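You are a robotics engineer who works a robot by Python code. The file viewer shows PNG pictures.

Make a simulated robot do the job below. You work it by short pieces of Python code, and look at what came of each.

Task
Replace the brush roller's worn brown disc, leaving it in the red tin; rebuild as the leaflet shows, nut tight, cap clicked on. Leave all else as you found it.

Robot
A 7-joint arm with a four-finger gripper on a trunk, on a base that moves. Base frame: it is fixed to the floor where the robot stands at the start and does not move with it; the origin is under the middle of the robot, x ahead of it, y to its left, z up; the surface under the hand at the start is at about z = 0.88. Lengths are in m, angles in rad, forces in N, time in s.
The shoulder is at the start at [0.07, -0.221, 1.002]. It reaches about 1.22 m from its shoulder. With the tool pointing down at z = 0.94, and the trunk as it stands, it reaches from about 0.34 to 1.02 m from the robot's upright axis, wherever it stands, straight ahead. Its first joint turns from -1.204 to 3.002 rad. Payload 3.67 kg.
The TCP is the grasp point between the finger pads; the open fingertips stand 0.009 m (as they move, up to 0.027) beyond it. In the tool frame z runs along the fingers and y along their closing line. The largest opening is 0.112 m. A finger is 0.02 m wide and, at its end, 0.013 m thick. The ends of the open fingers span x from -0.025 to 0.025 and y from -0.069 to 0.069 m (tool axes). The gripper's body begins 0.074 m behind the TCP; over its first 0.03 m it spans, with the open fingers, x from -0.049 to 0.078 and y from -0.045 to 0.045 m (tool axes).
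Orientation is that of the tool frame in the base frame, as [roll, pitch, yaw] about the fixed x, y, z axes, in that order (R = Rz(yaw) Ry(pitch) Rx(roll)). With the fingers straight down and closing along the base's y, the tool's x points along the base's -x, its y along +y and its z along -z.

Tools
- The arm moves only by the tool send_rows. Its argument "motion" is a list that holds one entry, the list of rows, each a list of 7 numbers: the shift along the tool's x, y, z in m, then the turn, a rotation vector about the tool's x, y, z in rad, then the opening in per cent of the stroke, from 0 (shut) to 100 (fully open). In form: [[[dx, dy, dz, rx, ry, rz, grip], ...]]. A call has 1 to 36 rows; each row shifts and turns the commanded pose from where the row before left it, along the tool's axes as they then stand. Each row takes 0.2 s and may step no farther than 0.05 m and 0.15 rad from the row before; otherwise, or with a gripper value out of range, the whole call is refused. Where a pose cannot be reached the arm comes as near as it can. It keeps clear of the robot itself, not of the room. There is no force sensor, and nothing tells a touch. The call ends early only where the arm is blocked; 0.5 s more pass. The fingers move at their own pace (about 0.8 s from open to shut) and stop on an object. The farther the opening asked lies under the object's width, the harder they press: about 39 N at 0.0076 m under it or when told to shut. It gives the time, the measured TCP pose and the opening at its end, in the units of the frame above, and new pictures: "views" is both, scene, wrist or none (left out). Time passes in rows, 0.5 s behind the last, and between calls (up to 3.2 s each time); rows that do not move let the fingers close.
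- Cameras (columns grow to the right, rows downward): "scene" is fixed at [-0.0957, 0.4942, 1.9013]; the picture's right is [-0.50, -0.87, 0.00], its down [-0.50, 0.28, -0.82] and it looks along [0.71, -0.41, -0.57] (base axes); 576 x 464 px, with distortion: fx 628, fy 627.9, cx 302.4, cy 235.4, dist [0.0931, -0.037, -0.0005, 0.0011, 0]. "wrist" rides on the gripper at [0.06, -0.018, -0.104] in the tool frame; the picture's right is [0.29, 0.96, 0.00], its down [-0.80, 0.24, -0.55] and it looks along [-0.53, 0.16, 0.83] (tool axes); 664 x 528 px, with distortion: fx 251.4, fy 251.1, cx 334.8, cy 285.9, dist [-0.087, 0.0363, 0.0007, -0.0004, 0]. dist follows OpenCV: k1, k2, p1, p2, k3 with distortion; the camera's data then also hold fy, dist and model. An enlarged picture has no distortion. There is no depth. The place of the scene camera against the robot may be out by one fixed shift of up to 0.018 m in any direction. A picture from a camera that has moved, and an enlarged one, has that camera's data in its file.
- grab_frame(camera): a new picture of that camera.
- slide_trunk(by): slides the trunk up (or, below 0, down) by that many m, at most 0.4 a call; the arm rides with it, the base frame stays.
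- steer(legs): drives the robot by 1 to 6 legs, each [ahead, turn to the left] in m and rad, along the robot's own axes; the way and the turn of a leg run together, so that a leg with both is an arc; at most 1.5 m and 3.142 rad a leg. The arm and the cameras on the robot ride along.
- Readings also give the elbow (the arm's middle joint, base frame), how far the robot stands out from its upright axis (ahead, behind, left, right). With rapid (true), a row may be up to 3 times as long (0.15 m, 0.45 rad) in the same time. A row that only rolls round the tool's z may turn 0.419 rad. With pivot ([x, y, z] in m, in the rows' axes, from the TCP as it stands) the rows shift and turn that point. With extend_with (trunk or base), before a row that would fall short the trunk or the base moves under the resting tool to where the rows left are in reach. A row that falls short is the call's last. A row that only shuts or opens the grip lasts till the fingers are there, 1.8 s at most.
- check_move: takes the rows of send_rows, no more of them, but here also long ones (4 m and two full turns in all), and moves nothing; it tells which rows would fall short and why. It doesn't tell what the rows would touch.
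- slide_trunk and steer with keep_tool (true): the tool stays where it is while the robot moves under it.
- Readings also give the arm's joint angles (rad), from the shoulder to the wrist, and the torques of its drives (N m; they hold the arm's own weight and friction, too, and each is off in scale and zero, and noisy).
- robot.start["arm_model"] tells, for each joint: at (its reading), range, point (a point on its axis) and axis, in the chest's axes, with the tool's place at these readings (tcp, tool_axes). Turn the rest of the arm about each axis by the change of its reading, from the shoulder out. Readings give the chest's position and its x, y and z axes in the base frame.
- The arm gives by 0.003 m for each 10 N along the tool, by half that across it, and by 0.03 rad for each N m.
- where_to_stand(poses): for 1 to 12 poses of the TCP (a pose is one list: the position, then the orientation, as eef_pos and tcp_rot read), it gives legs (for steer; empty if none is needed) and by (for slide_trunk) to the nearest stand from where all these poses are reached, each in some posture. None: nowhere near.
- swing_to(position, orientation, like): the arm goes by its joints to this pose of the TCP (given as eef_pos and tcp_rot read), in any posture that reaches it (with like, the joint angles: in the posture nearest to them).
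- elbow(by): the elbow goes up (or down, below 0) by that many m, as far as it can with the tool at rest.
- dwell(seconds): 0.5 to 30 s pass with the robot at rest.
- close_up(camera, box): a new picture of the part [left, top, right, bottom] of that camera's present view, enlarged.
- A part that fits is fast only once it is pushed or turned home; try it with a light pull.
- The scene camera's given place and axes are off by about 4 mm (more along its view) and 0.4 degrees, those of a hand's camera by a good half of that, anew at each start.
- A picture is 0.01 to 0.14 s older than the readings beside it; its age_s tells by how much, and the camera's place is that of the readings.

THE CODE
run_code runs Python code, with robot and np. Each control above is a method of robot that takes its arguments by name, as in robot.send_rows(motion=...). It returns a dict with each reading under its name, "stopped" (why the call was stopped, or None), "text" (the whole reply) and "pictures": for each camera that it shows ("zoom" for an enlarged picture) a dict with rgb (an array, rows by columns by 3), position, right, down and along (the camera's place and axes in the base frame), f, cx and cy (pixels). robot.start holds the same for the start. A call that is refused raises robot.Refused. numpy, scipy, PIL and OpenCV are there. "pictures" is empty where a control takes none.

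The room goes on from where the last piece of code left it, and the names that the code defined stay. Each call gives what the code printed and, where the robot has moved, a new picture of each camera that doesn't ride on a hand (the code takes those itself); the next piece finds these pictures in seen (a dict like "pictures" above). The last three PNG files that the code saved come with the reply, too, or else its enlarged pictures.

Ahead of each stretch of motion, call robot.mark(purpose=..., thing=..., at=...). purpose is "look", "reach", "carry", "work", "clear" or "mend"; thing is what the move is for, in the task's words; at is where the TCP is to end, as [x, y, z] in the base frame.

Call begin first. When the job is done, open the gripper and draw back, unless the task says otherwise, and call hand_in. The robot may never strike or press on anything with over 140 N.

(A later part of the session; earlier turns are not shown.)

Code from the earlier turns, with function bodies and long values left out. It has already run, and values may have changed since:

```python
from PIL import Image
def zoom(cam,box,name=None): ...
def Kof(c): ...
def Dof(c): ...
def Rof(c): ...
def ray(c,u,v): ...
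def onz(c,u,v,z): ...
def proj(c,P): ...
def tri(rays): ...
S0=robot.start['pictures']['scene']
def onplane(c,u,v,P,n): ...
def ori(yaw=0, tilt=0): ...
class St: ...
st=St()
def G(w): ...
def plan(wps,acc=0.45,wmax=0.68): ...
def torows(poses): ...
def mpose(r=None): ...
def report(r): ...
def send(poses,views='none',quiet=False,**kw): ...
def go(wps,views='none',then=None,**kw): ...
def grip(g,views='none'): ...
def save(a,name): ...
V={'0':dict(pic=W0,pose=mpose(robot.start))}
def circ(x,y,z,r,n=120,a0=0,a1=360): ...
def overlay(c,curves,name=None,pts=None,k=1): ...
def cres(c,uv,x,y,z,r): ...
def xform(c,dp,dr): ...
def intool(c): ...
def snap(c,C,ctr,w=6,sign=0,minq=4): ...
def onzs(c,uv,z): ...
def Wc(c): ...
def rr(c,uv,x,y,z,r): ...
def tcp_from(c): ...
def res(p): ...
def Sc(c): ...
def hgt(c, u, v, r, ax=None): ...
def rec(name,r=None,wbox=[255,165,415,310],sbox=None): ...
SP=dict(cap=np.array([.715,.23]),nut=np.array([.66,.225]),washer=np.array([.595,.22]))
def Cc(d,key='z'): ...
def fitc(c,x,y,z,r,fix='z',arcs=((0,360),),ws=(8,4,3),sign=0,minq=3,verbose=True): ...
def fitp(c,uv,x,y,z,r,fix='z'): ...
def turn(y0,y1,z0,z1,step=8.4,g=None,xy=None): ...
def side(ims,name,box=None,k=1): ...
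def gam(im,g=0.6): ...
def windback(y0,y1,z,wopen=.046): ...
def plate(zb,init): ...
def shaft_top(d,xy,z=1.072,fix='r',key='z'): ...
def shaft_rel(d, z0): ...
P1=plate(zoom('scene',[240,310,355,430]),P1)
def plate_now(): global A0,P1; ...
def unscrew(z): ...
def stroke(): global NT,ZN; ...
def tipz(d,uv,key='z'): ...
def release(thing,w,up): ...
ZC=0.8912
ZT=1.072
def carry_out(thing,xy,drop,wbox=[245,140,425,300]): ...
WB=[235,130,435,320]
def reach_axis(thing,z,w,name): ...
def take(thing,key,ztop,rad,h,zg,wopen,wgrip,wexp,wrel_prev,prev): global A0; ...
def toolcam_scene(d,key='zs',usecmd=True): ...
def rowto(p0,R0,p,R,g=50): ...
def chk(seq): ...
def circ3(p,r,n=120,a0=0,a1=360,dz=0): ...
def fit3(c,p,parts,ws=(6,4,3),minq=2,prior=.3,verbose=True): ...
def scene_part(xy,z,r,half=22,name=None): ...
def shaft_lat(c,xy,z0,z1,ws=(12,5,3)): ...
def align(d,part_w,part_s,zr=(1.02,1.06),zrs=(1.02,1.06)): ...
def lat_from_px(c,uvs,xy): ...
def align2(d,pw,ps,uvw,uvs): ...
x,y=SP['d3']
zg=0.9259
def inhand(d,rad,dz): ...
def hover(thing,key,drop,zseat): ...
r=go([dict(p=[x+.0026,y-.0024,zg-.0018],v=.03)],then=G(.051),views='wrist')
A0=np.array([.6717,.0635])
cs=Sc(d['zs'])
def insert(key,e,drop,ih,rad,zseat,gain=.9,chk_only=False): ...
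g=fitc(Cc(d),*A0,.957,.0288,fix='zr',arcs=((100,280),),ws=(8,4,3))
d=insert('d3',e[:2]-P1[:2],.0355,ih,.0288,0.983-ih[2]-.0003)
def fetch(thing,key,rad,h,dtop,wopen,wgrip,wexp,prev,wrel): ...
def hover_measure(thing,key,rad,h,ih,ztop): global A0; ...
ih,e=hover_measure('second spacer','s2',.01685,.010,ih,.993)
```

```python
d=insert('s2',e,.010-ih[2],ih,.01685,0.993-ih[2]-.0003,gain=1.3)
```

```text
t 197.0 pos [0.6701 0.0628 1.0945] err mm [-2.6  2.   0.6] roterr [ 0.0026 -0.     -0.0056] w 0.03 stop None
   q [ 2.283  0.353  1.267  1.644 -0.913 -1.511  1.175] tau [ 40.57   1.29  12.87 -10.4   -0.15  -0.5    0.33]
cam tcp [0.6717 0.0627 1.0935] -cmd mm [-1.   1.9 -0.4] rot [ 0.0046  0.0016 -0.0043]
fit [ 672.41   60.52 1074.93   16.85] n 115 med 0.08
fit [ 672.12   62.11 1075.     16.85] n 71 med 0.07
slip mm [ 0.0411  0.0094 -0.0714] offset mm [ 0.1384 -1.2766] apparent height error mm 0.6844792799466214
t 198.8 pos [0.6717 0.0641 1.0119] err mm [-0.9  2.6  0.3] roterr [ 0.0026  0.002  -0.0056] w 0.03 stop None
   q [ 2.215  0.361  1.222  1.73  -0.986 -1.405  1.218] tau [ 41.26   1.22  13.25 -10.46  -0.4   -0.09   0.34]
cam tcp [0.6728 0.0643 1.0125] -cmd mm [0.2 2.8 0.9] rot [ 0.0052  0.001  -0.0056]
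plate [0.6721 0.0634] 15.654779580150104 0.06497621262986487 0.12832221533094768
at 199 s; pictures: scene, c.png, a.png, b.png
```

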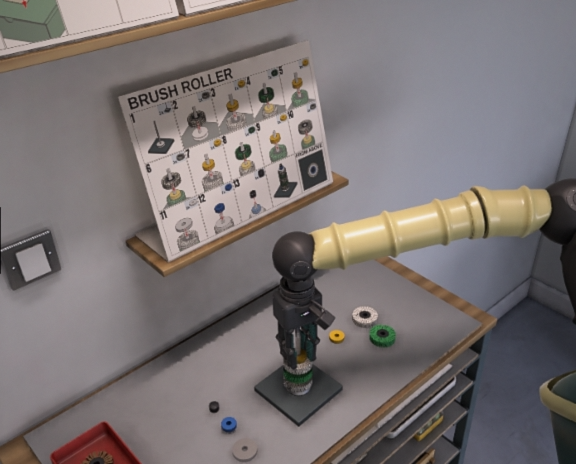

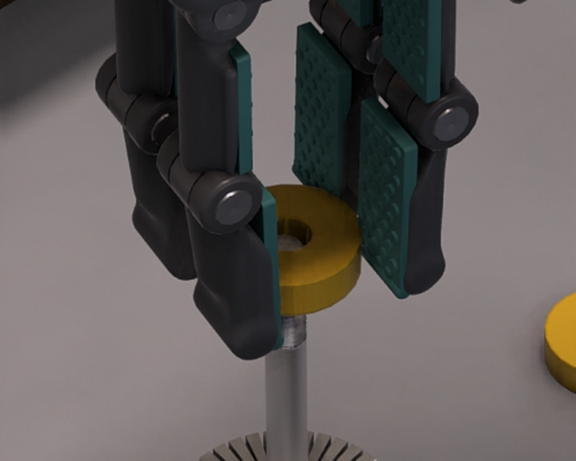

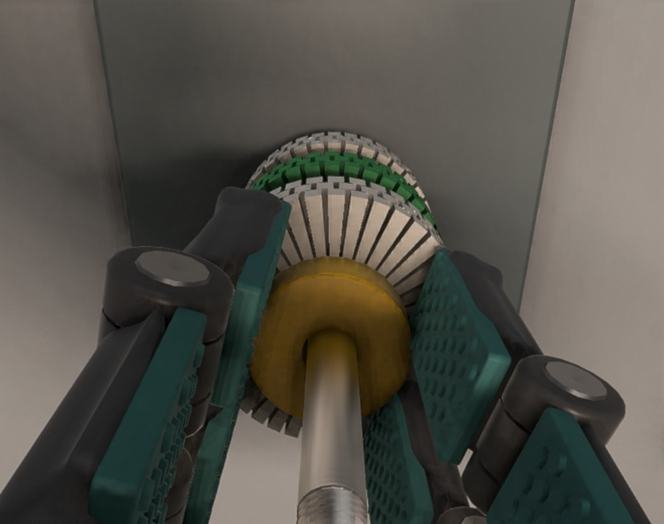

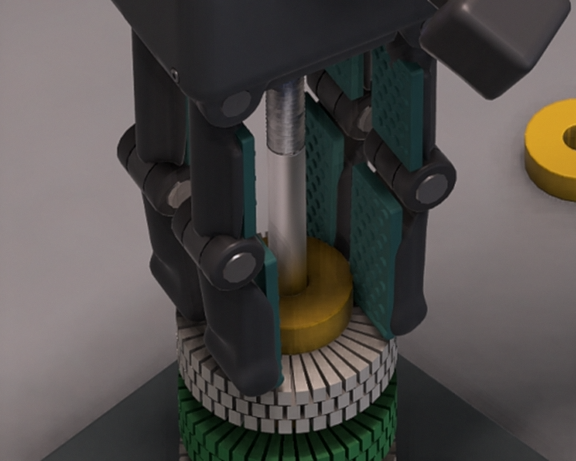

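```python
def hover_measure(thing,key,rad,h,ih,ztop,off=(.0003,-.0014)):
    global A0
    plate_now();A0=P1[:2]+np.array(off)
    d=hover(thing,key,h-ih[2],ztop-ih[2]);ih=inhand(d,rad,ih[2]);print('in hand',ih*1e3)
    cs=Sc(d['zs']);e=fitc(cs,*P1[:2],st.p[2]+ih[2],rad,fix='zr',ws=(12,6,3));print('part-axis mm',(e[:2]-P1[:2])*1e3)
    overlay(cs,[circ(*e),circ(*e[:2],1.039,.005)],'c.png',k=1.5);return ih,e[:2]-P1[:2]
ih=fetch('green disc','d2',.0288,.016,.0145,.076,.051,.0561,'second spacer',.052)
ih,e=hover_measure('green disc','d2',.0288,.016,ih,1.009)
```

```text
t 203.0 pos [ 0.7081 -0.1746  0.9405] err mm [-1.9  0.4 -1.2] roterr [-0.0016 -0.003  -0.0056] w 0.0767 stop None
   q [ 2.166  0.747  1.114  1.855 -1.171 -1.433  0.986] tau [40.08 -8.45 15.59 -6.66 -0.19 -0.21  0.33]
cam tcp [ 0.7085 -0.1733  0.9424] -cmd mm [-1.5  1.7  0.7] rot [ 0.0002 -0.0023 -0.0053]
fit [ 708.92 -175.74  907.2    28.39] n 119 med 0.05
fit [ 709.77 -175.51  905.22   28.8 ] n 119 med 0.05
t 204.7 pos [ 0.7084 -0.1746  0.9192] err mm [-1.4  0.9 -0.5] roterr [ 0.0006 -0.003  -0.0046] w 0.0559 stop None
   q [ 2.145  0.75   1.103  1.869 -1.196 -1.407  0.993] tau [40.27 -8.42 16.15 -6.96 -0.31 -0.25  0.47]
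cam tcp [ 0.7089 -0.1736  0.9197] -cmd mm [-0.8  1.9 -0. ] rot [ 0.0016 -0.0025 -0.0046]
fit [ 709.85 -175.79  906.2    28.8 ] n 111 med 0.07
in hand [  0.0719  -0.2788 -13.5139]
plate [0.672  0.0634] 15.545699285242357 0.06508344898170294 0.1301437809656525
t 208.1 pos [0.6713 0.0635 1.1097] err mm [-1.   1.5 -0.8] roterr [-0.0016 -0.003  -0.0046] w 0.0559 stop None
   q [ 2.295  0.349  1.274  1.625 -0.902 -1.534  1.164] tau [ 39.9    1.97  13.06 -11.24  -0.29  -0.29   0.33]
cam tcp [0.6721 0.0621 1.111 ] -cmd mm [-0.2  0.1  0.5] rot [-0.     -0.0015 -0.0032]
fit [ 672.48   61.76 1096.72   28.8 ] n 86 med 0.05
in hand [  0.192   -0.2271 -13.7925]
fit [ 672.26   61.99 1096.72   28.8 ] n 90 med 0.13
part-axis mm [ 0.2673 -1.3987]
at 208 s; pictures: scene, a.png, b.png, c.png
```

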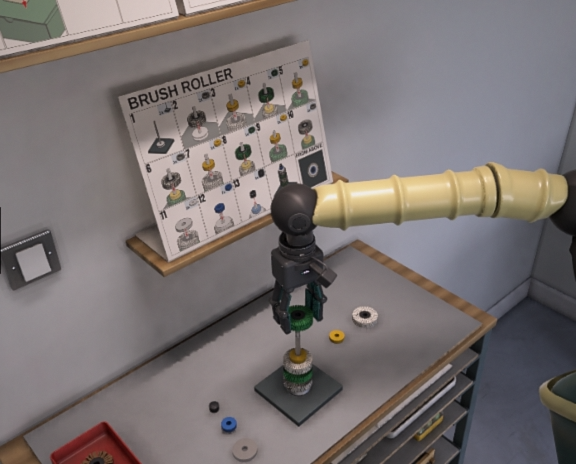

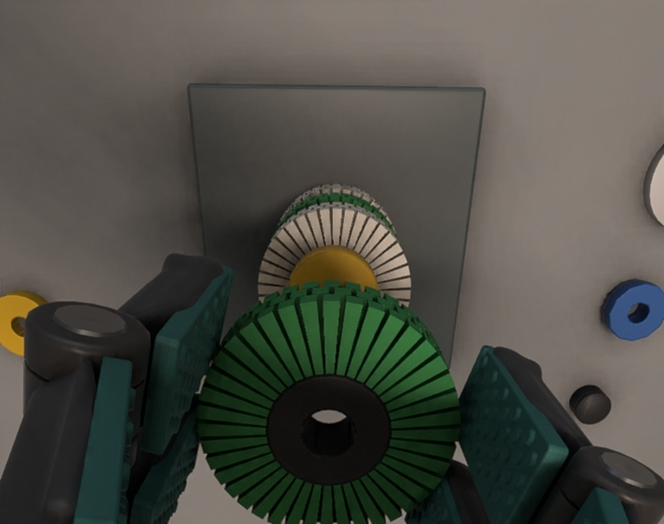

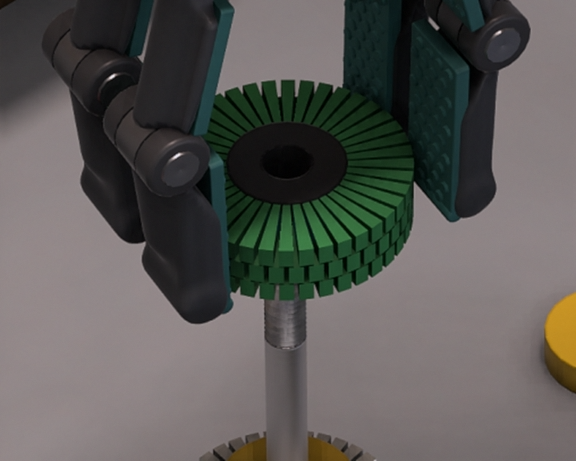

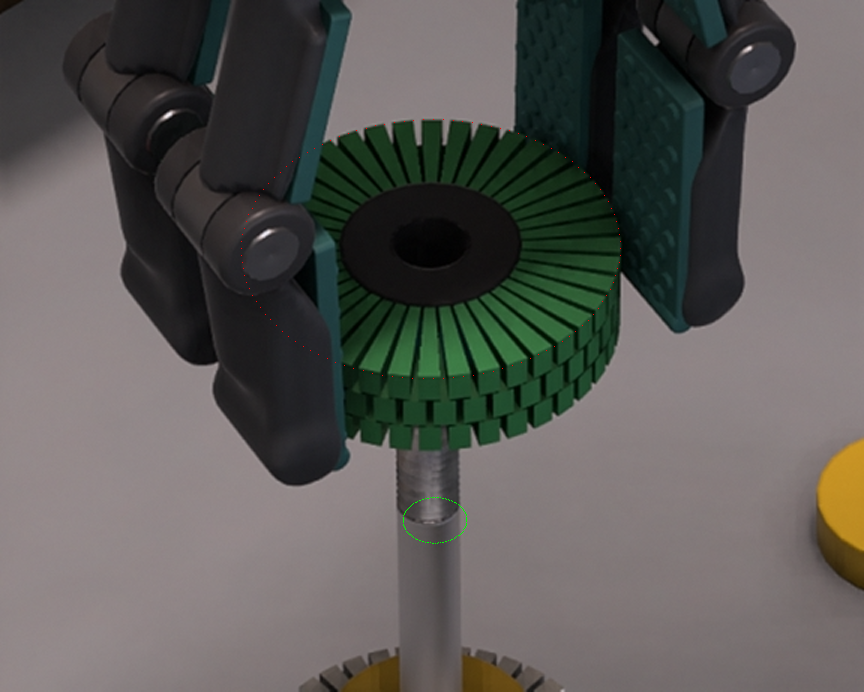

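```python
d=insert('d2',e,.016-ih[2],ih,.0288,1.009-ih[2]-.0003,gain=.8)
```

```text
t 209.0 pos [0.6703 0.0654 1.0931] err mm [-1.8  2.3 -1.7] roterr [-0.0016 -0.003  -0.0046] w 0.0559 stop None
   q [ 2.276  0.349  1.274  1.644 -0.922 -1.517  1.178] tau [ 41.33   1.85  14.38 -10.57  -0.39  -0.19   0.49]
cam tcp [0.6722 0.0657 1.0939] -cmd mm [ 0.1  2.6 -0.9] rot [ 0.0002 -0.0033 -0.0038]
fit [ 672.27   62.86 1080.98   28.8 ] n 85 med 0.06
fit [ 671.64   64.35 1081.     28.8 ] n 86 med 0.17
slip mm [ 0.0068 -0.0178 -0.0168] offset mm [-0.3459  0.9635] apparent height error mm -0.7133939016441605
t 210.6 pos [0.672  0.0644 1.0223] err mm [-0.2  1.8 -0.2] roterr [-0.0016 -0.003  -0.0046] w 0.0559 stop None
   q [ 2.231  0.356  1.222  1.723 -0.976 -1.415  1.211] tau [41.45  1.26 14.18 -9.93 -0.35 -0.08  0.36]
cam tcp [0.673  0.0633 1.0213] -cmd mm [ 0.8  0.7 -1.2] rot [ 0.003  -0.0024 -0.0046]
plate [0.6721 0.0635] 15.653957665629047 0.06495880194539877 0.10667354979561339
at 211 s; pictures: scene, c.png, a.png, b.png
```

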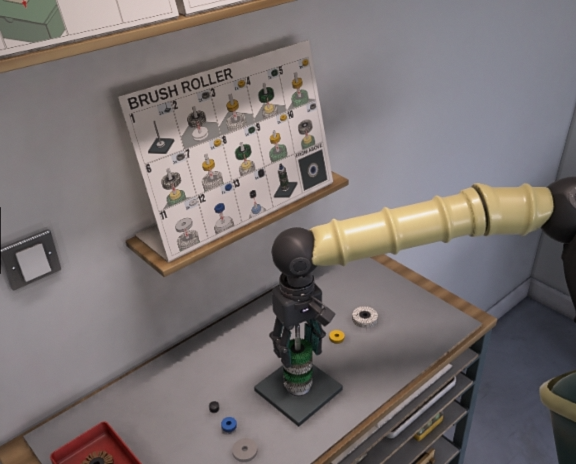

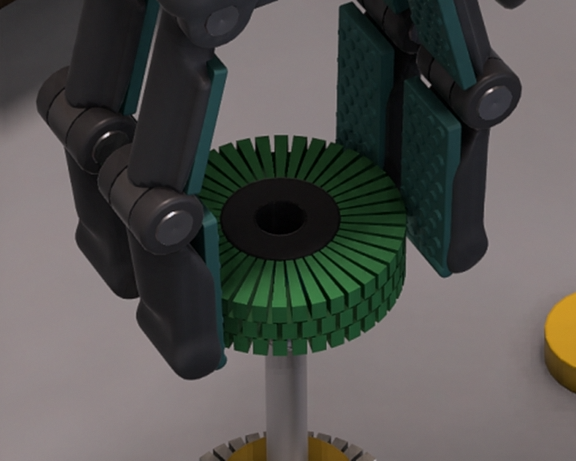

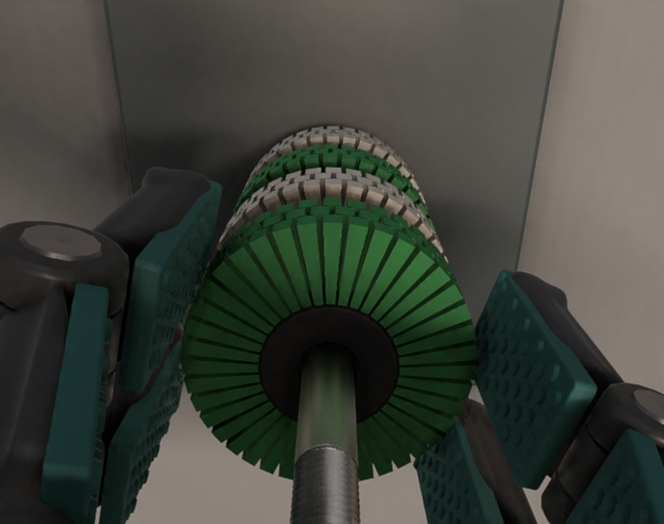

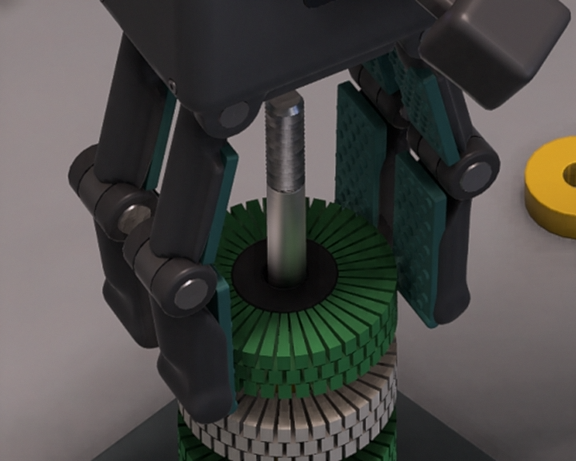

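```python
ih=fetch('top spacer','s1',.01685,.010,.020,.052,.026,.0308,'green disc',.074)
ih,e=hover_measure('top spacer','s1',.01685,.010,ih,1.019,off=(.0002,-.001))
```

```text
t 214.4 pos [ 0.7583 -0.0853  0.9427] err mm [-1.7 -0.3  1.5] roterr [ 0.0016 -0.002  -0.0016] w 0.0517 stop None
   q [ 2.114  0.55   1.136  1.686 -1.131 -1.403  1.   ] tau [45.6  -3.85 15.8  -7.54 -0.14 -0.27  0.36]
cam tcp [ 0.7608 -0.0848  0.9421] -cmd mm [0.8 0.2 0.9] rot [ 0.0004 -0.0032 -0.0021]
fit [758.19 -87.58 901.2   16.56] n 120 med 0.05
fit [759.2  -87.33 898.72  16.85] n 120 med 0.05
t 216.1 pos [ 0.7568 -0.0855  0.9199] err mm [-2.4  1.8  1.2] roterr [ 0.0016 -0.002  -0.0026] w 0.0299 stop None
   q [ 2.101  0.555  1.114  1.707 -1.145 -1.37   1.007] tau [44.83 -4.04 15.98 -6.84 -0.36 -0.18  0.39]
cam tcp [ 0.7582 -0.0874  0.9196] -cmd mm [-1.  -0.   0.9] rot [-0.     -0.0017 -0.0028]
fit [758.78 -87.54 898.16  16.85] n 120 med 0.05
in hand [ -0.4244  -0.2068 -20.5567]
plate [0.672  0.0634] 15.535949783620516 0.06506096637258237 0.1405574119239389
t 219.1 pos [0.67   0.0647 1.1113] err mm [-2.2  2.3 -0.3] roterr [ 0.0016 -0.     -0.0026] w 0.0299 stop None
   q [ 2.297  0.346  1.279  1.623 -0.901 -1.538  1.166] tau [ 41.61   1.26  13.32 -12.09  -0.24  -0.19   0.29]
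cam tcp [0.6702 0.0647 1.1116] -cmd mm [-2.   2.2  0. ] rot [ 0.0012  0.0003 -0.0028]
fit [ 671.77   62.23 1090.87   16.85] n 120 med 0.07
in hand [ -0.4287  -0.1765 -20.6846]
fit [ 671.     63.68 1090.87   16.85] n 74 med 0.1
part-axis mm [-1.0054  0.271 ]
at 219 s; pictures: scene, a.png, b.png, c.png
```

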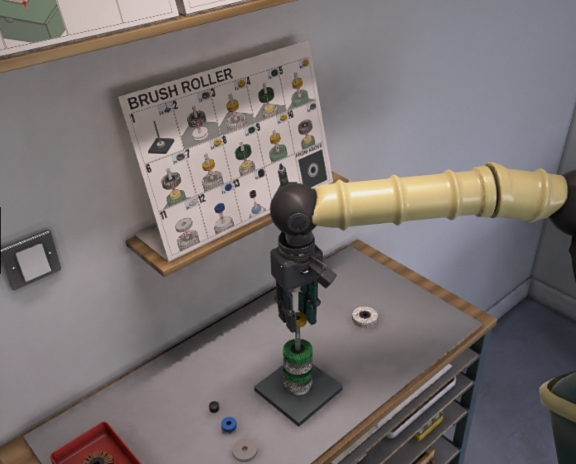

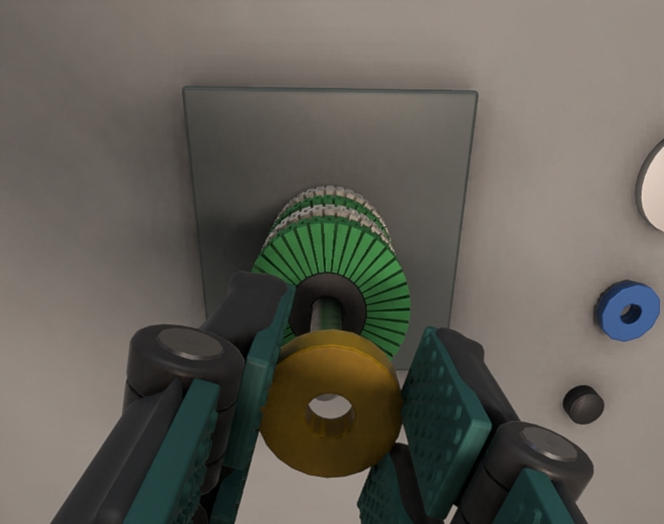

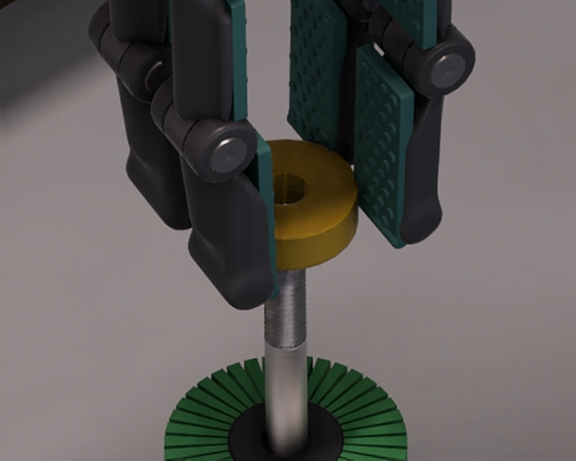

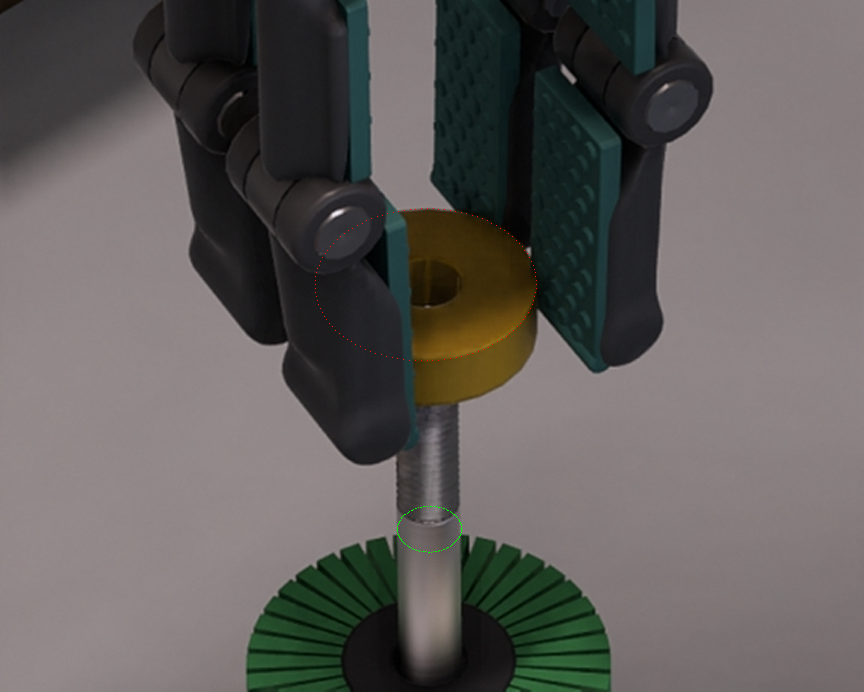

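```python
d=insert('s1',e,.010-ih[2],ih,.01685,1.019-ih[2]-.0003,gain=.6)
assert d is not None
Image.fromarray(d['zs']['rgb']).save('seat.png')
ih=fetch('top white disc','d1',.0288,.016,.0145,.076,.051,.0561,'top spacer',.052)
ih,e=hover_measure('top white disc','d1',.0288,.016,ih,1.035,off=(.0003,-.0008))
```

```text
t 220.4 pos [0.67   0.0629 1.0962] err mm [-2.8  0.7  0.5] roterr [ 0.0016 -0.002  -0.0026] w 0.0299 stop None
   q [ 2.29   0.349  1.264  1.642 -0.909 -1.513  1.169] tau [ 41.67   1.38  13.69 -10.57  -0.08  -0.42   0.43]
cam tcp [0.6718 0.0634 1.0964] -cmd mm [-1.   1.2  0.7] rot [ 0.0006 -0.0019 -0.0024]
fit [ 672.33   62.05 1075.07   16.85] n 118 med 0.07
fit [ 672.49   62.55 1075.     16.85] n 72 med 0.07
slip mm [-0.0427 -0.0148  0.0682] offset mm [ 0.4903 -0.8572] apparent height error mm 0.7835000111325008
t 221.8 pos [0.6709 0.0635 1.0402] err mm [-1.7  0.8  0.8] roterr [ 0.0016 -0.     -0.0016] w 0.0299 stop None
   q [ 2.241  0.358  1.239  1.705 -0.96  -1.443  1.203] tau [42.08  1.23 14.26 -9.92 -0.42 -0.19  0.36]
cam tcp [0.6715 0.0631 1.0402] -cmd mm [-1.1  0.4  0.8] rot [ 0.0011 -0.0013 -0.0016]
plate [0.672  0.0635] 15.659516235483855 0.06495433878072601 0.08338223604192202
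t 226.0 pos [ 0.7771 -0.1731  0.9424] err mm [-2.9  1.9  0.7] roterr [ 0.0016 -0.     -0.0026] w 0.0761 stop None
   q [ 2.121  0.668  1.114  1.669 -1.159 -1.443  0.878] tau [44.51 -7.01 16.15 -7.36 -0.15 -0.32  0.34]
cam tcp [ 0.7766 -0.1731  0.943 ] -cmd mm [-3.4  1.9  1.3] rot [ 0.0016 -0.0011 -0.0032]
fit [ 780.42 -177.43  907.2    28.2 ] n 120 med 0.04
fit [ 781.72 -177.13  904.27   28.8 ] n 120 med 0.04
t 227.7 pos [ 0.7766 -0.1767  0.92  ] err mm [-5.1  0.4  1.2] roterr [ 0.0046 -0.001  -0.0036] w 0.0562 stop None
   q [ 2.105  0.674  1.093  1.681 -1.173 -1.41   0.878] tau [43.82 -7.03 15.26 -6.94 -0.15 -0.23  0.28]
cam tcp [ 0.7782 -0.1755  0.9203] -cmd mm [-3.5  1.6  1.5] rot [ 0.006  -0.0016 -0.0026]
fit [ 781.62 -177.44  903.23   28.8 ] n 117 med 0.09
in hand [ -0.0993  -0.3184 -15.5391]
plate [0.672  0.0634] 15.517238005738534 0.06508314421419638 0.13988486724843957
t 231.1 pos [0.6711 0.0643 1.1119] err mm [-1.2  1.7 -0.6] roterr [ 0.0036 -0.001  -0.0026] w 0.0562 stop None
   q [ 2.299  0.346  1.276  1.62  -0.895 -1.538  1.162] tau [ 40.75   2.    13.88 -11.06  -0.13  -0.3    0.33]
cam tcp [0.671  0.0644 1.1136] -cmd mm [-1.2  1.8  1.1] rot [ 0.0061  0.0002 -0.0027]
fit [ 672.19   62.31 1096.89   28.8 ] n 97 med 0.09
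in hand [ -0.0566  -0.2777 -15.6515]
fit [ 672.29   62.99 1096.89   28.8 ] n 98 med 0.13
part-axis mm [ 0.3422 -0.3971]
at 231 s; pictures: scene, a.png, b.png, c.png
```

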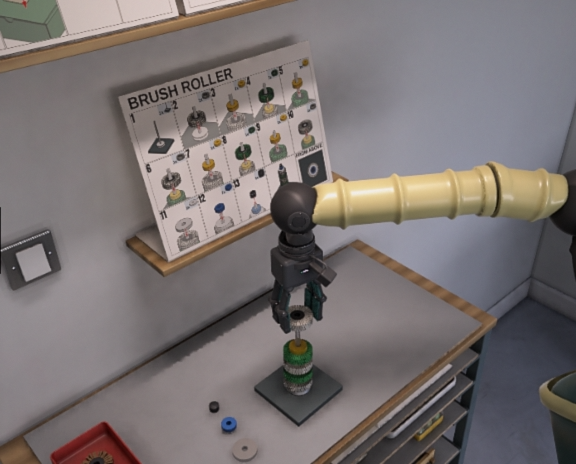

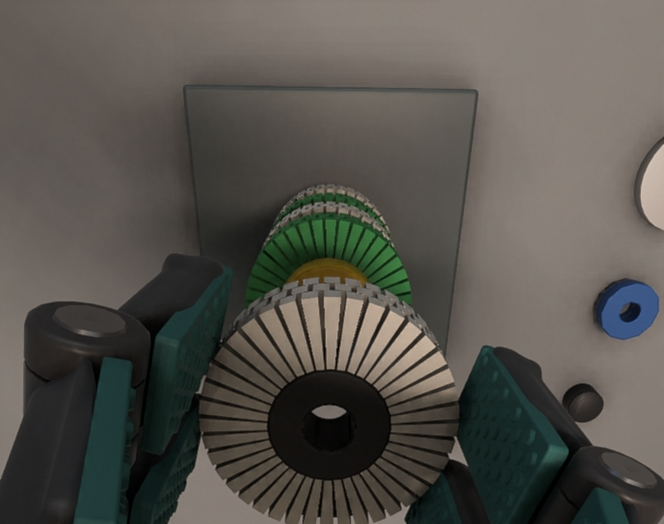

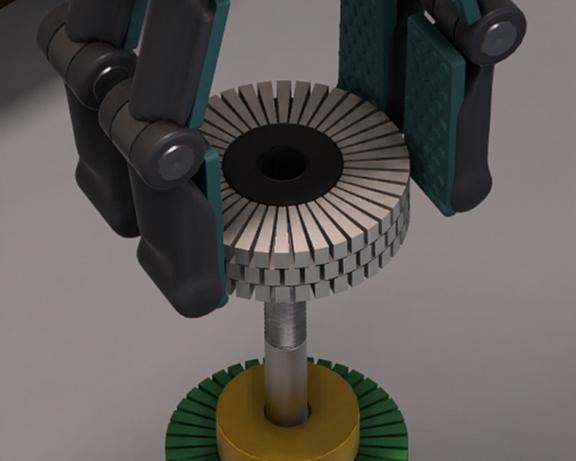

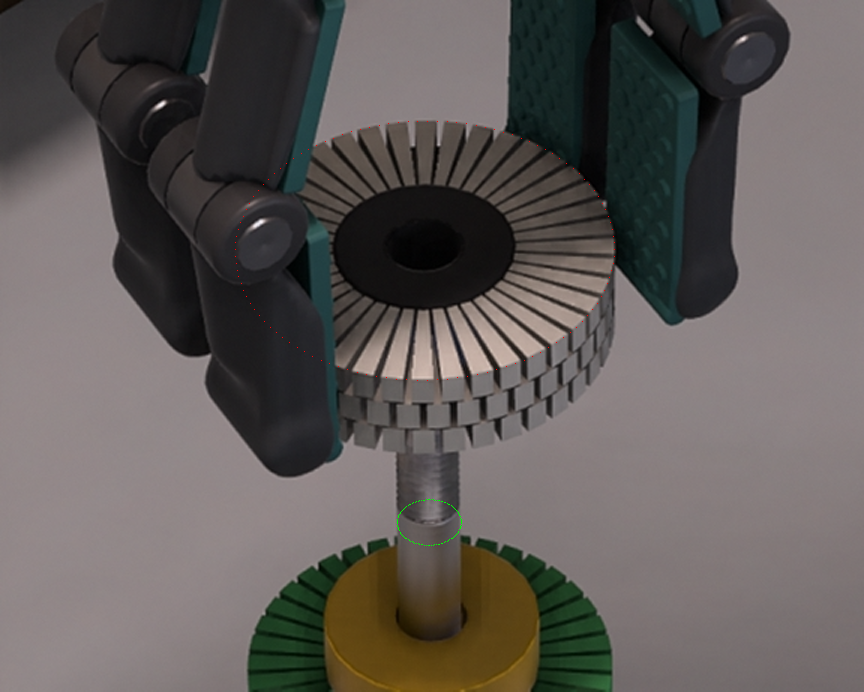

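```python
d=insert('d1',e,.016-ih[2],ih,.0288,1.035-ih[2]-.0003,gain=.3)
assert d is not None
ih=fetch('washer','washer',.023,.008,.0202,.064,.036,.043,'top white disc',.074)
ih,e=hover_measure('washer','washer',.023,.008,ih,1.043,off=(.0002,-.0004));print(st.last['elbow'])
```

```text
t 232.0 pos [0.6719 0.0654 1.0969] err mm [-0.2  2.7  0.2] roterr [ 0.0036  0.001  -0.0036] w 0.0562 stop None
   q [ 2.292  0.347  1.262  1.639 -0.904 -1.513  1.168] tau [ 42.24   2.02  13.81 -11.16  -0.26  -0.22   0.37]
cam tcp [0.6721 0.0652 1.0975] -cmd mm [-0.   2.5  0.9] rot [ 0.0036  0.0003 -0.0033]
fit [ 672.1    62.42 1080.99   28.8 ] n 98 med 0.09
fit [ 673.01   63.27 1081.     28.8 ] n 97 med 0.11
slip mm [ 0.0071 -0.0034 -0.0135] offset mm [ 1.0589 -0.1144] apparent height error mm 0.9143230490755605
t 233.5 pos [0.6704 0.064  1.0515] err mm [-1.2  1.2  1.1] roterr [ 0.0036  0.001  -0.0026] w 0.0562 stop None
   q [ 2.25   0.356  1.244  1.693 -0.949 -1.456  1.196] tau [41.23 -0.19 14.27 -9.93  0.05 -0.25  0.29]
cam tcp [0.6715 0.0636 1.0514] -cmd mm [-0.1  0.9  1. ] rot [ 0.0027 -0.0005 -0.0041]
plate [0.672  0.0634] 15.661965697255964 0.06497689856640053 0.13052800222206062
t 237.1 pos [0.5939 0.2202 0.9403] err mm [-1.1  0.2  0.9] roterr [-0.0006  0.003  -0.0026] w 0.0635 stop None
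   q [ 2.194  0.086  1.223  1.733 -0.965 -1.246  1.436] tau [40.46  8.62 13.45 -9.79 -0.35 -0.26  0.37]
cam tcp [0.5931 0.2212 0.9406] -cmd mm [-1.9  1.2  1.2] rot [ 0.0021  0.0026 -0.0045]
fit [596.57 219.58 899.2   22.44] n 120 med 0.05
fit [598.13 219.99 895.59  23.  ] n 120 med 0.05
t 239.1 pos [0.5977 0.2208 0.9187] err mm [-0.4  0.8  2.9] roterr [-0.0016  0.003  -0.0026] w 0.0427 stop None
   q [ 2.178  0.073  1.196  1.735 -0.979 -1.215  1.435] tau [41.49  8.04 12.2  -8.99 -0.37 -0.38  0.23]
cam tcp [0.5992 0.2224 0.9182] -cmd mm [1.1 2.5 2.4] rot [ 0.0004  0.0045 -0.005 ]
fit [596.06 219.79 894.68  23.  ] n 114 med 0.05
in hand [ -2.0683  -0.2004 -21.1165]
Traceback (most recent call last):
  File "code80", line 3, in <module>
    ih=fetch('washer','washer',.023,.008,.0202,.064,.036,.043,'top white disc',.074)
  File "code74", line 12, in fetch
    assert abs(r['grip_width']-wexp)<.0015 and np.linalg.norm(ih[:2])<.002
           ^^^^^^^^^^^^^^^^^^^^^^^^^^^^^^^^^^^^^^^^^^^^^^^^^^^^^^^^^^^^^^^
AssertionError
at 239 s; pictures: scene, c.png, a.png, b.png
```

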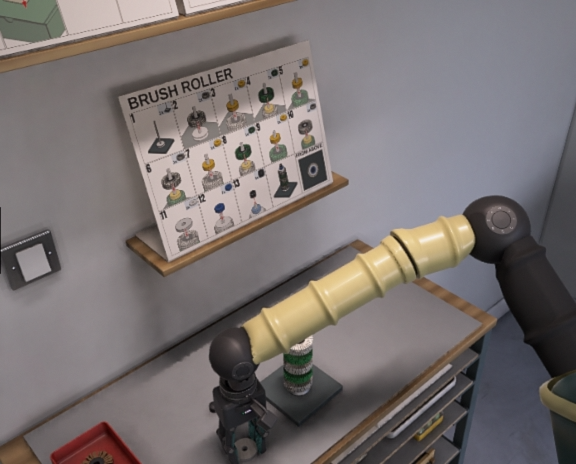

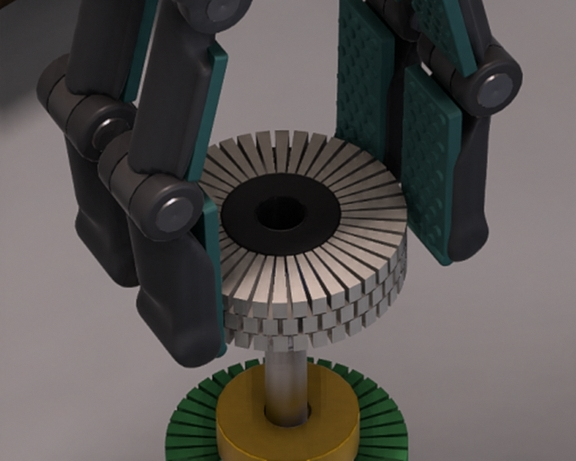

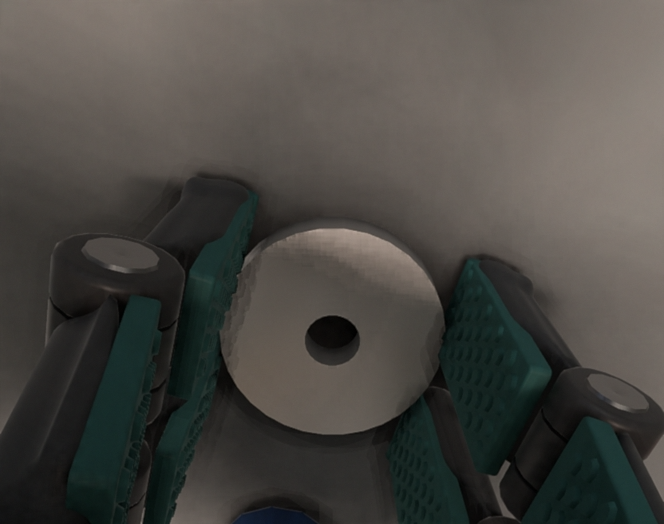

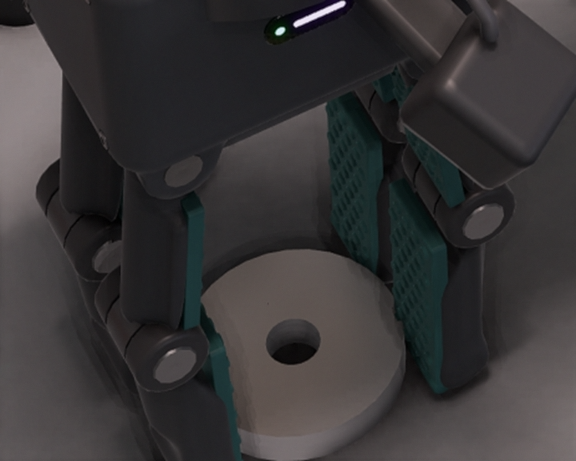

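```python
ih=inhand(V['washergrip2'],.023,-.021)
ih,e=hover_measure('washer','washer',.023,.008,ih,1.043,off=(.0002-ih[0],-.0004));print(st.last['elbow'])
```

```text
fit [596.06 219.78 894.68  23.  ] n 114 med 0.05
plate [0.6721 0.0635] 15.545448817968545 0.06495668598546858 0.09926201785714905
t 242.3 pos [0.673  0.0634 1.1101] err mm [-1.4  0.3 -0. ] roterr [-0.0016  0.003  -0.0026] w 0.0427 stop None
   q [ 2.288  0.346  1.278  1.614 -0.902 -1.543  1.161] tau [ 41.53   1.27  13.88 -11.42  -0.22  -0.25   0.54]
cam tcp [0.6746 0.0634 1.1105] -cmd mm [0.2 0.3 0.4] rot [ 0.0012  0.0048 -0.0053]
fit [ 672.36   62.89 1088.85   23.  ] n 114 med 0.05
in hand [ -2.0017  -0.1687 -21.2685]
fit [ 673.19   62.03 1088.85   23.  ] n 82 med 0.17
part-axis mm [ 1.0945 -1.4245]
[0.4539, -0.3635, 1.3252]
at 242 s; pictures: scene, a.png, b.png, c.png
```

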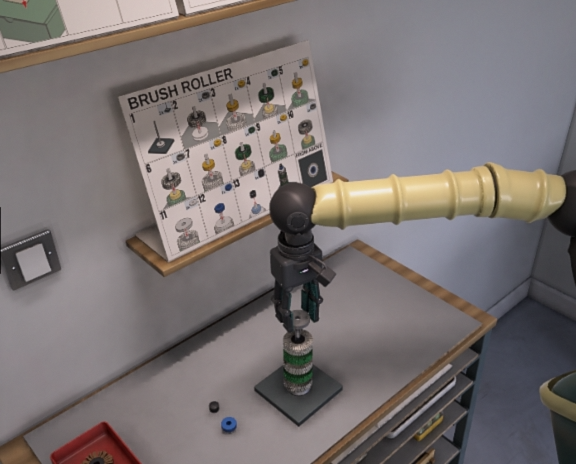

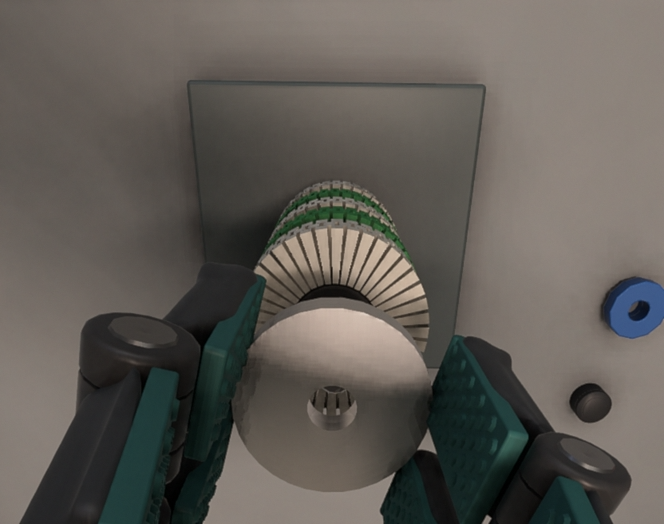

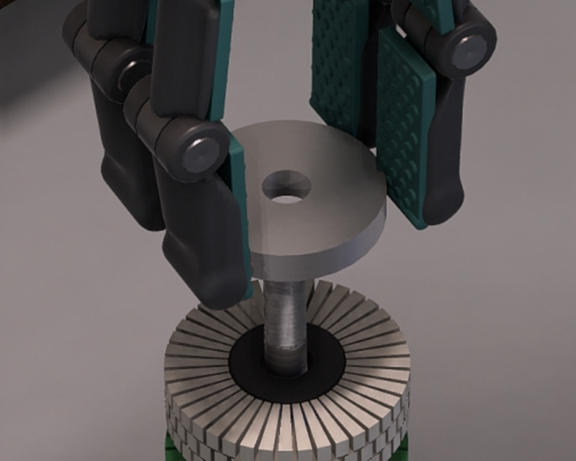

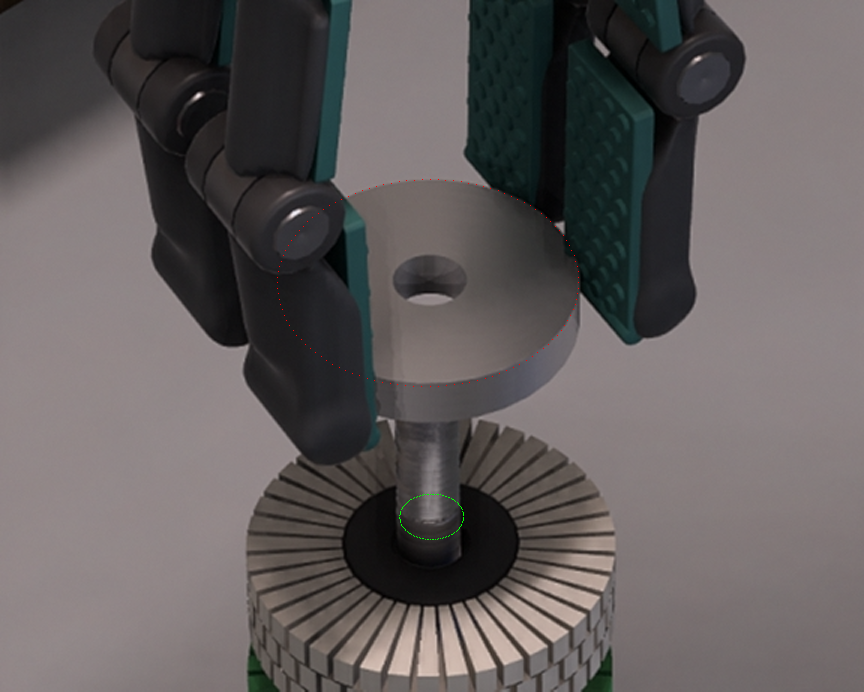

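```python
d=insert('washer',e,.008-ih[2],ih,.023,1.043-ih[2]-.0006,gain=.6);print(st.last['elbow'])
```

```text
t 243.1 pos [0.6733 0.0649 1.0945] err mm [-0.4  1.   0.2] roterr [-0.0016  0.001  -0.0026] w 0.0427 stop None
   q [ 2.283  0.346  1.264  1.635 -0.909 -1.517  1.168] tau [ 40.72   1.02  13.28 -11.68  -0.2   -0.27   0.37]
cam tcp [0.6732 0.0654 1.0935] -cmd mm [-0.5  1.5 -0.8] rot [-0.0008  0.0035 -0.0053]
fit [ 671.72   63.74 1072.99   23.  ] n 117 med 0.05
fit [ 672.8    63.51 1073.     23.  ] n 83 med 0.23
slip mm [ 0.0109  0.0013 -0.01  ] offset mm [0.7047 0.0521] apparent height error mm 0.5511175092170448
t 244.1 pos [0.6732 0.0641 1.0717] err mm [-0.2  0.2  8. ] roterr [-0.0006 -0.006  -0.0046] w 0.0427 stop None
   q [ 2.26   0.351  1.257  1.665 -0.939 -1.484  1.185] tau [30.69 -3.69  7.76 -3.39  0.83 -0.52  0.41]
cam tcp [0.6739 0.0652 1.0717] -cmd mm [0.6 1.3 8. ] rot [ 0.0017 -0.0044 -0.0029]
plate [0.672  0.0635] 15.647565554686354 0.06497308952832943 0.13307148112739337
[0.4596, -0.3694, 1.3133]
at 244 s; pictures: scene, c.png, a.png, b.png
```

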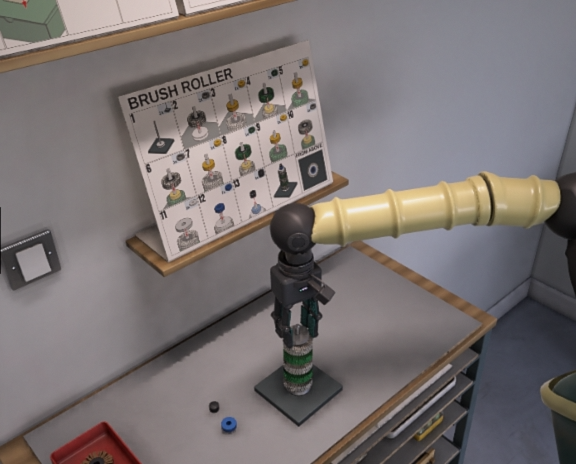

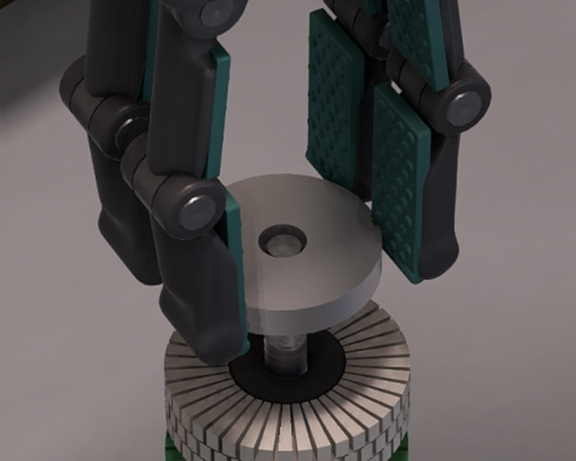

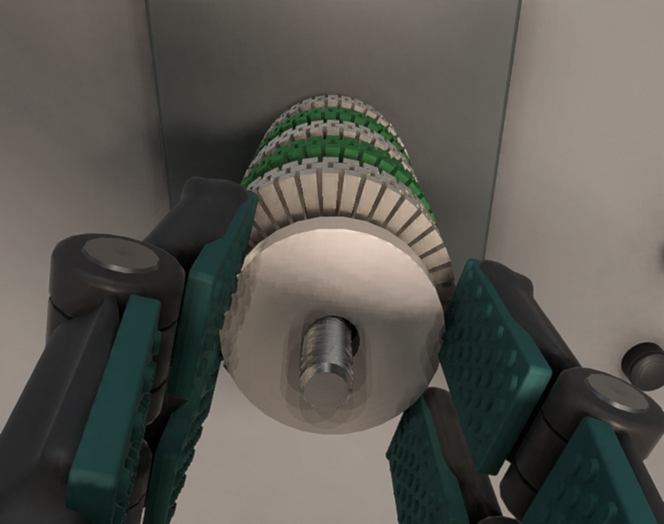

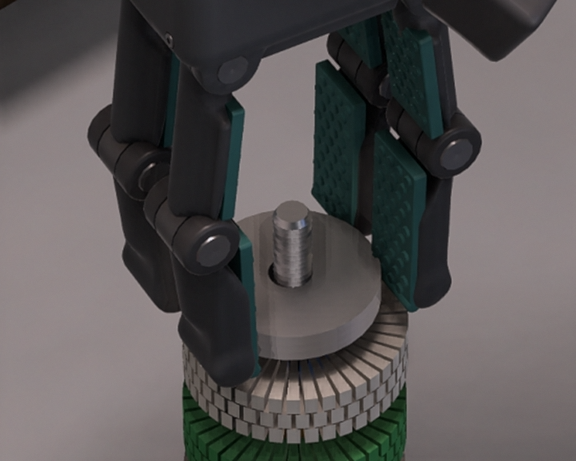

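```python
robot.mark(purpose='mend',thing='washer',at=[st.p[0],st.p[1]-.001,1.0637])
xy=st.p[:2]+[0,-.0012]
send([(np.array([*st.p[:2],1.070]),st.R,st.g),(np.array([*xy,1.0745]),st.R,st.g),(np.array([*xy,1.0745]),st.R,st.g)],views='wrist')
d=rec('wmend',wbox=[295,215,375,295],sbox=[275,315,321,352]);c=Cc(d)
s=fitc(c,*(st.p[:2]+ih[:2]),1.072,.004,fix='z',ws=(10,5,3));print('shaft - washer',(s[:2]-st.p[:2]-ih[:2])*1e3)
```

```text
t 244.8 pos [0.6714 0.0632 1.074 ] err mm [-2.   0.5 -0.5] roterr [-0.0016  0.002  -0.0026] w 0.0427 stop None
   q [ 2.267  0.351  1.255  1.662 -0.929 -1.489  1.18 ] tau [41.54  0.08 14.45 -9.76  0.2  -0.35  0.3 ]
cam tcp [0.6728 0.0635 1.0753] -cmd mm [-0.6  0.8  0.8] rot [ 0.0003  0.0016 -0.0033]
fit [ 671.8    62.26 1072.      3.94] n 104 med 0.03
shaft - washer [ 0.4469 -0.2587]
at 245 s; pictures: scene, a.png, b.png
```

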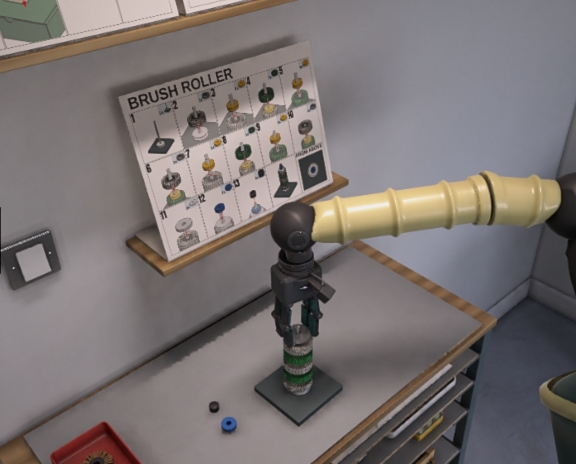

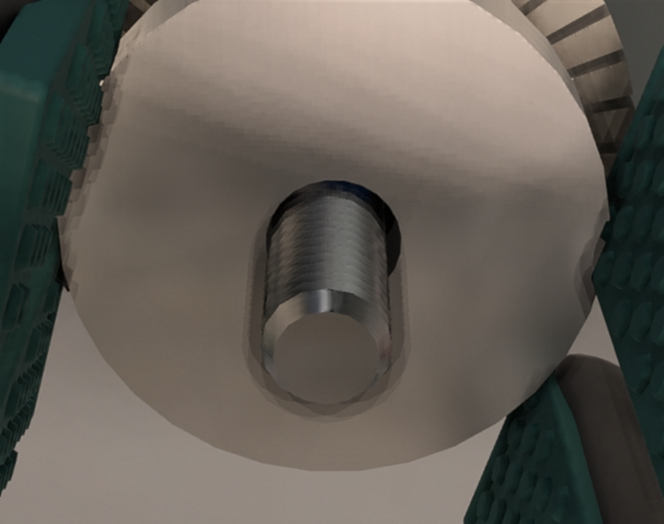

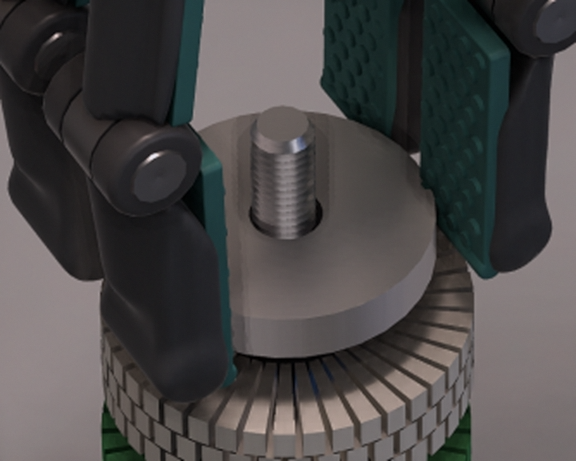

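```python
xy=st.p[:2]+[.0003,-.0004]
r=go([dict(p=[*xy,1.073],v=.02),dict(p=[*xy,1.0640],v=.02)],views='wrist')
d=rec('wmend2',wbox=[295,215,375,295],sbox=[275,315,321,352]);plate_now()
```

```text
t 245.6 pos [0.6723 0.0638 1.0715] err mm [-1.4  1.5  7.5] roterr [ 0.0026 -0.003  -0.0026] w 0.0427 stop None
   q [ 2.265  0.353  1.25   1.669 -0.932 -1.478  1.182] tau [32.51 -1.84  7.35 -4.94  0.17 -0.51  0.52]
cam tcp [0.6731 0.0636 1.0722] -cmd mm [-0.6  1.3  8.2] rot [ 0.0049 -0.0038 -0.0038]
plate [0.672  0.0635] 15.638715465548655 0.06498304416734041 0.10901731044277163
at 246 s; pictures: scene, a.png, b.png
```

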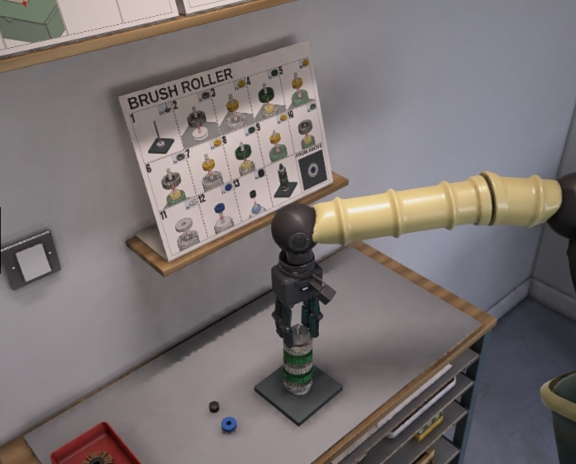

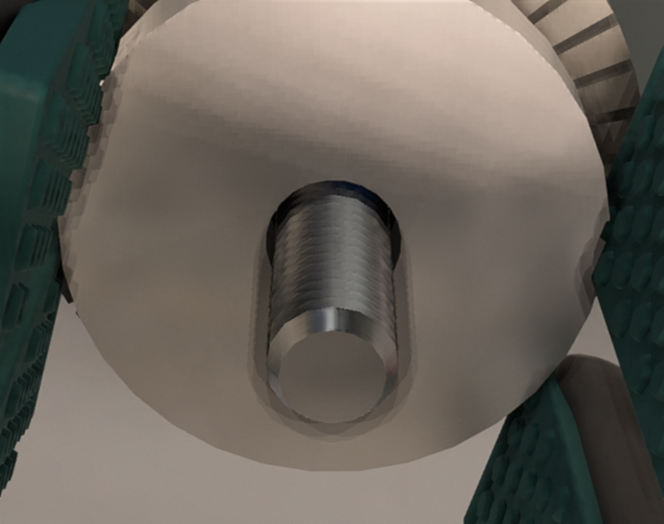

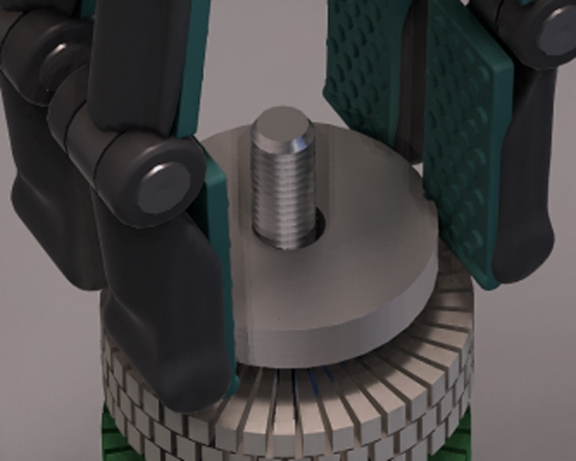

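```python
x0,y0=st.p[:2]
ps=[(np.array([x0,y0,1.069]),st.R,st.g),(np.array([x0+.0005,y0,1.0705]),st.R,st.g),(np.array([x0+.0011,y0+.0001,1.0705]),st.R,st.g),(np.array([x0+.0017,y0+.0002,1.070]),st.R,st.g),(np.array([x0+.0017,y0+.0002,1.068]),st.R,st.g)]
send(ps,views='wrist')
d=rec('wmend3',wbox=[295,215,375,295],sbox=[275,315,321,352]);plate_now()
```

```text
t 247.0 pos [0.6737 0.0625 1.0679] err mm [-1.7  0.  -0.1] roterr [-0.0016  0.003  -0.0036] w 0.0427 stop None
   q [ 2.258  0.353  1.253  1.665 -0.934 -1.484  1.182] tau [ 40.88   1.04  13.13 -10.35  -0.37  -0.29   0.33]
cam tcp [0.6744 0.0636 1.0668] -cmd mm [-1.   1.1 -1.2] rot [ 0.002   0.0049 -0.0043]
plate [0.672  0.0634] 15.616852362635935 0.06499013134395328 0.15720496644852644
at 247 s; pictures: scene, a.png, b.png
```

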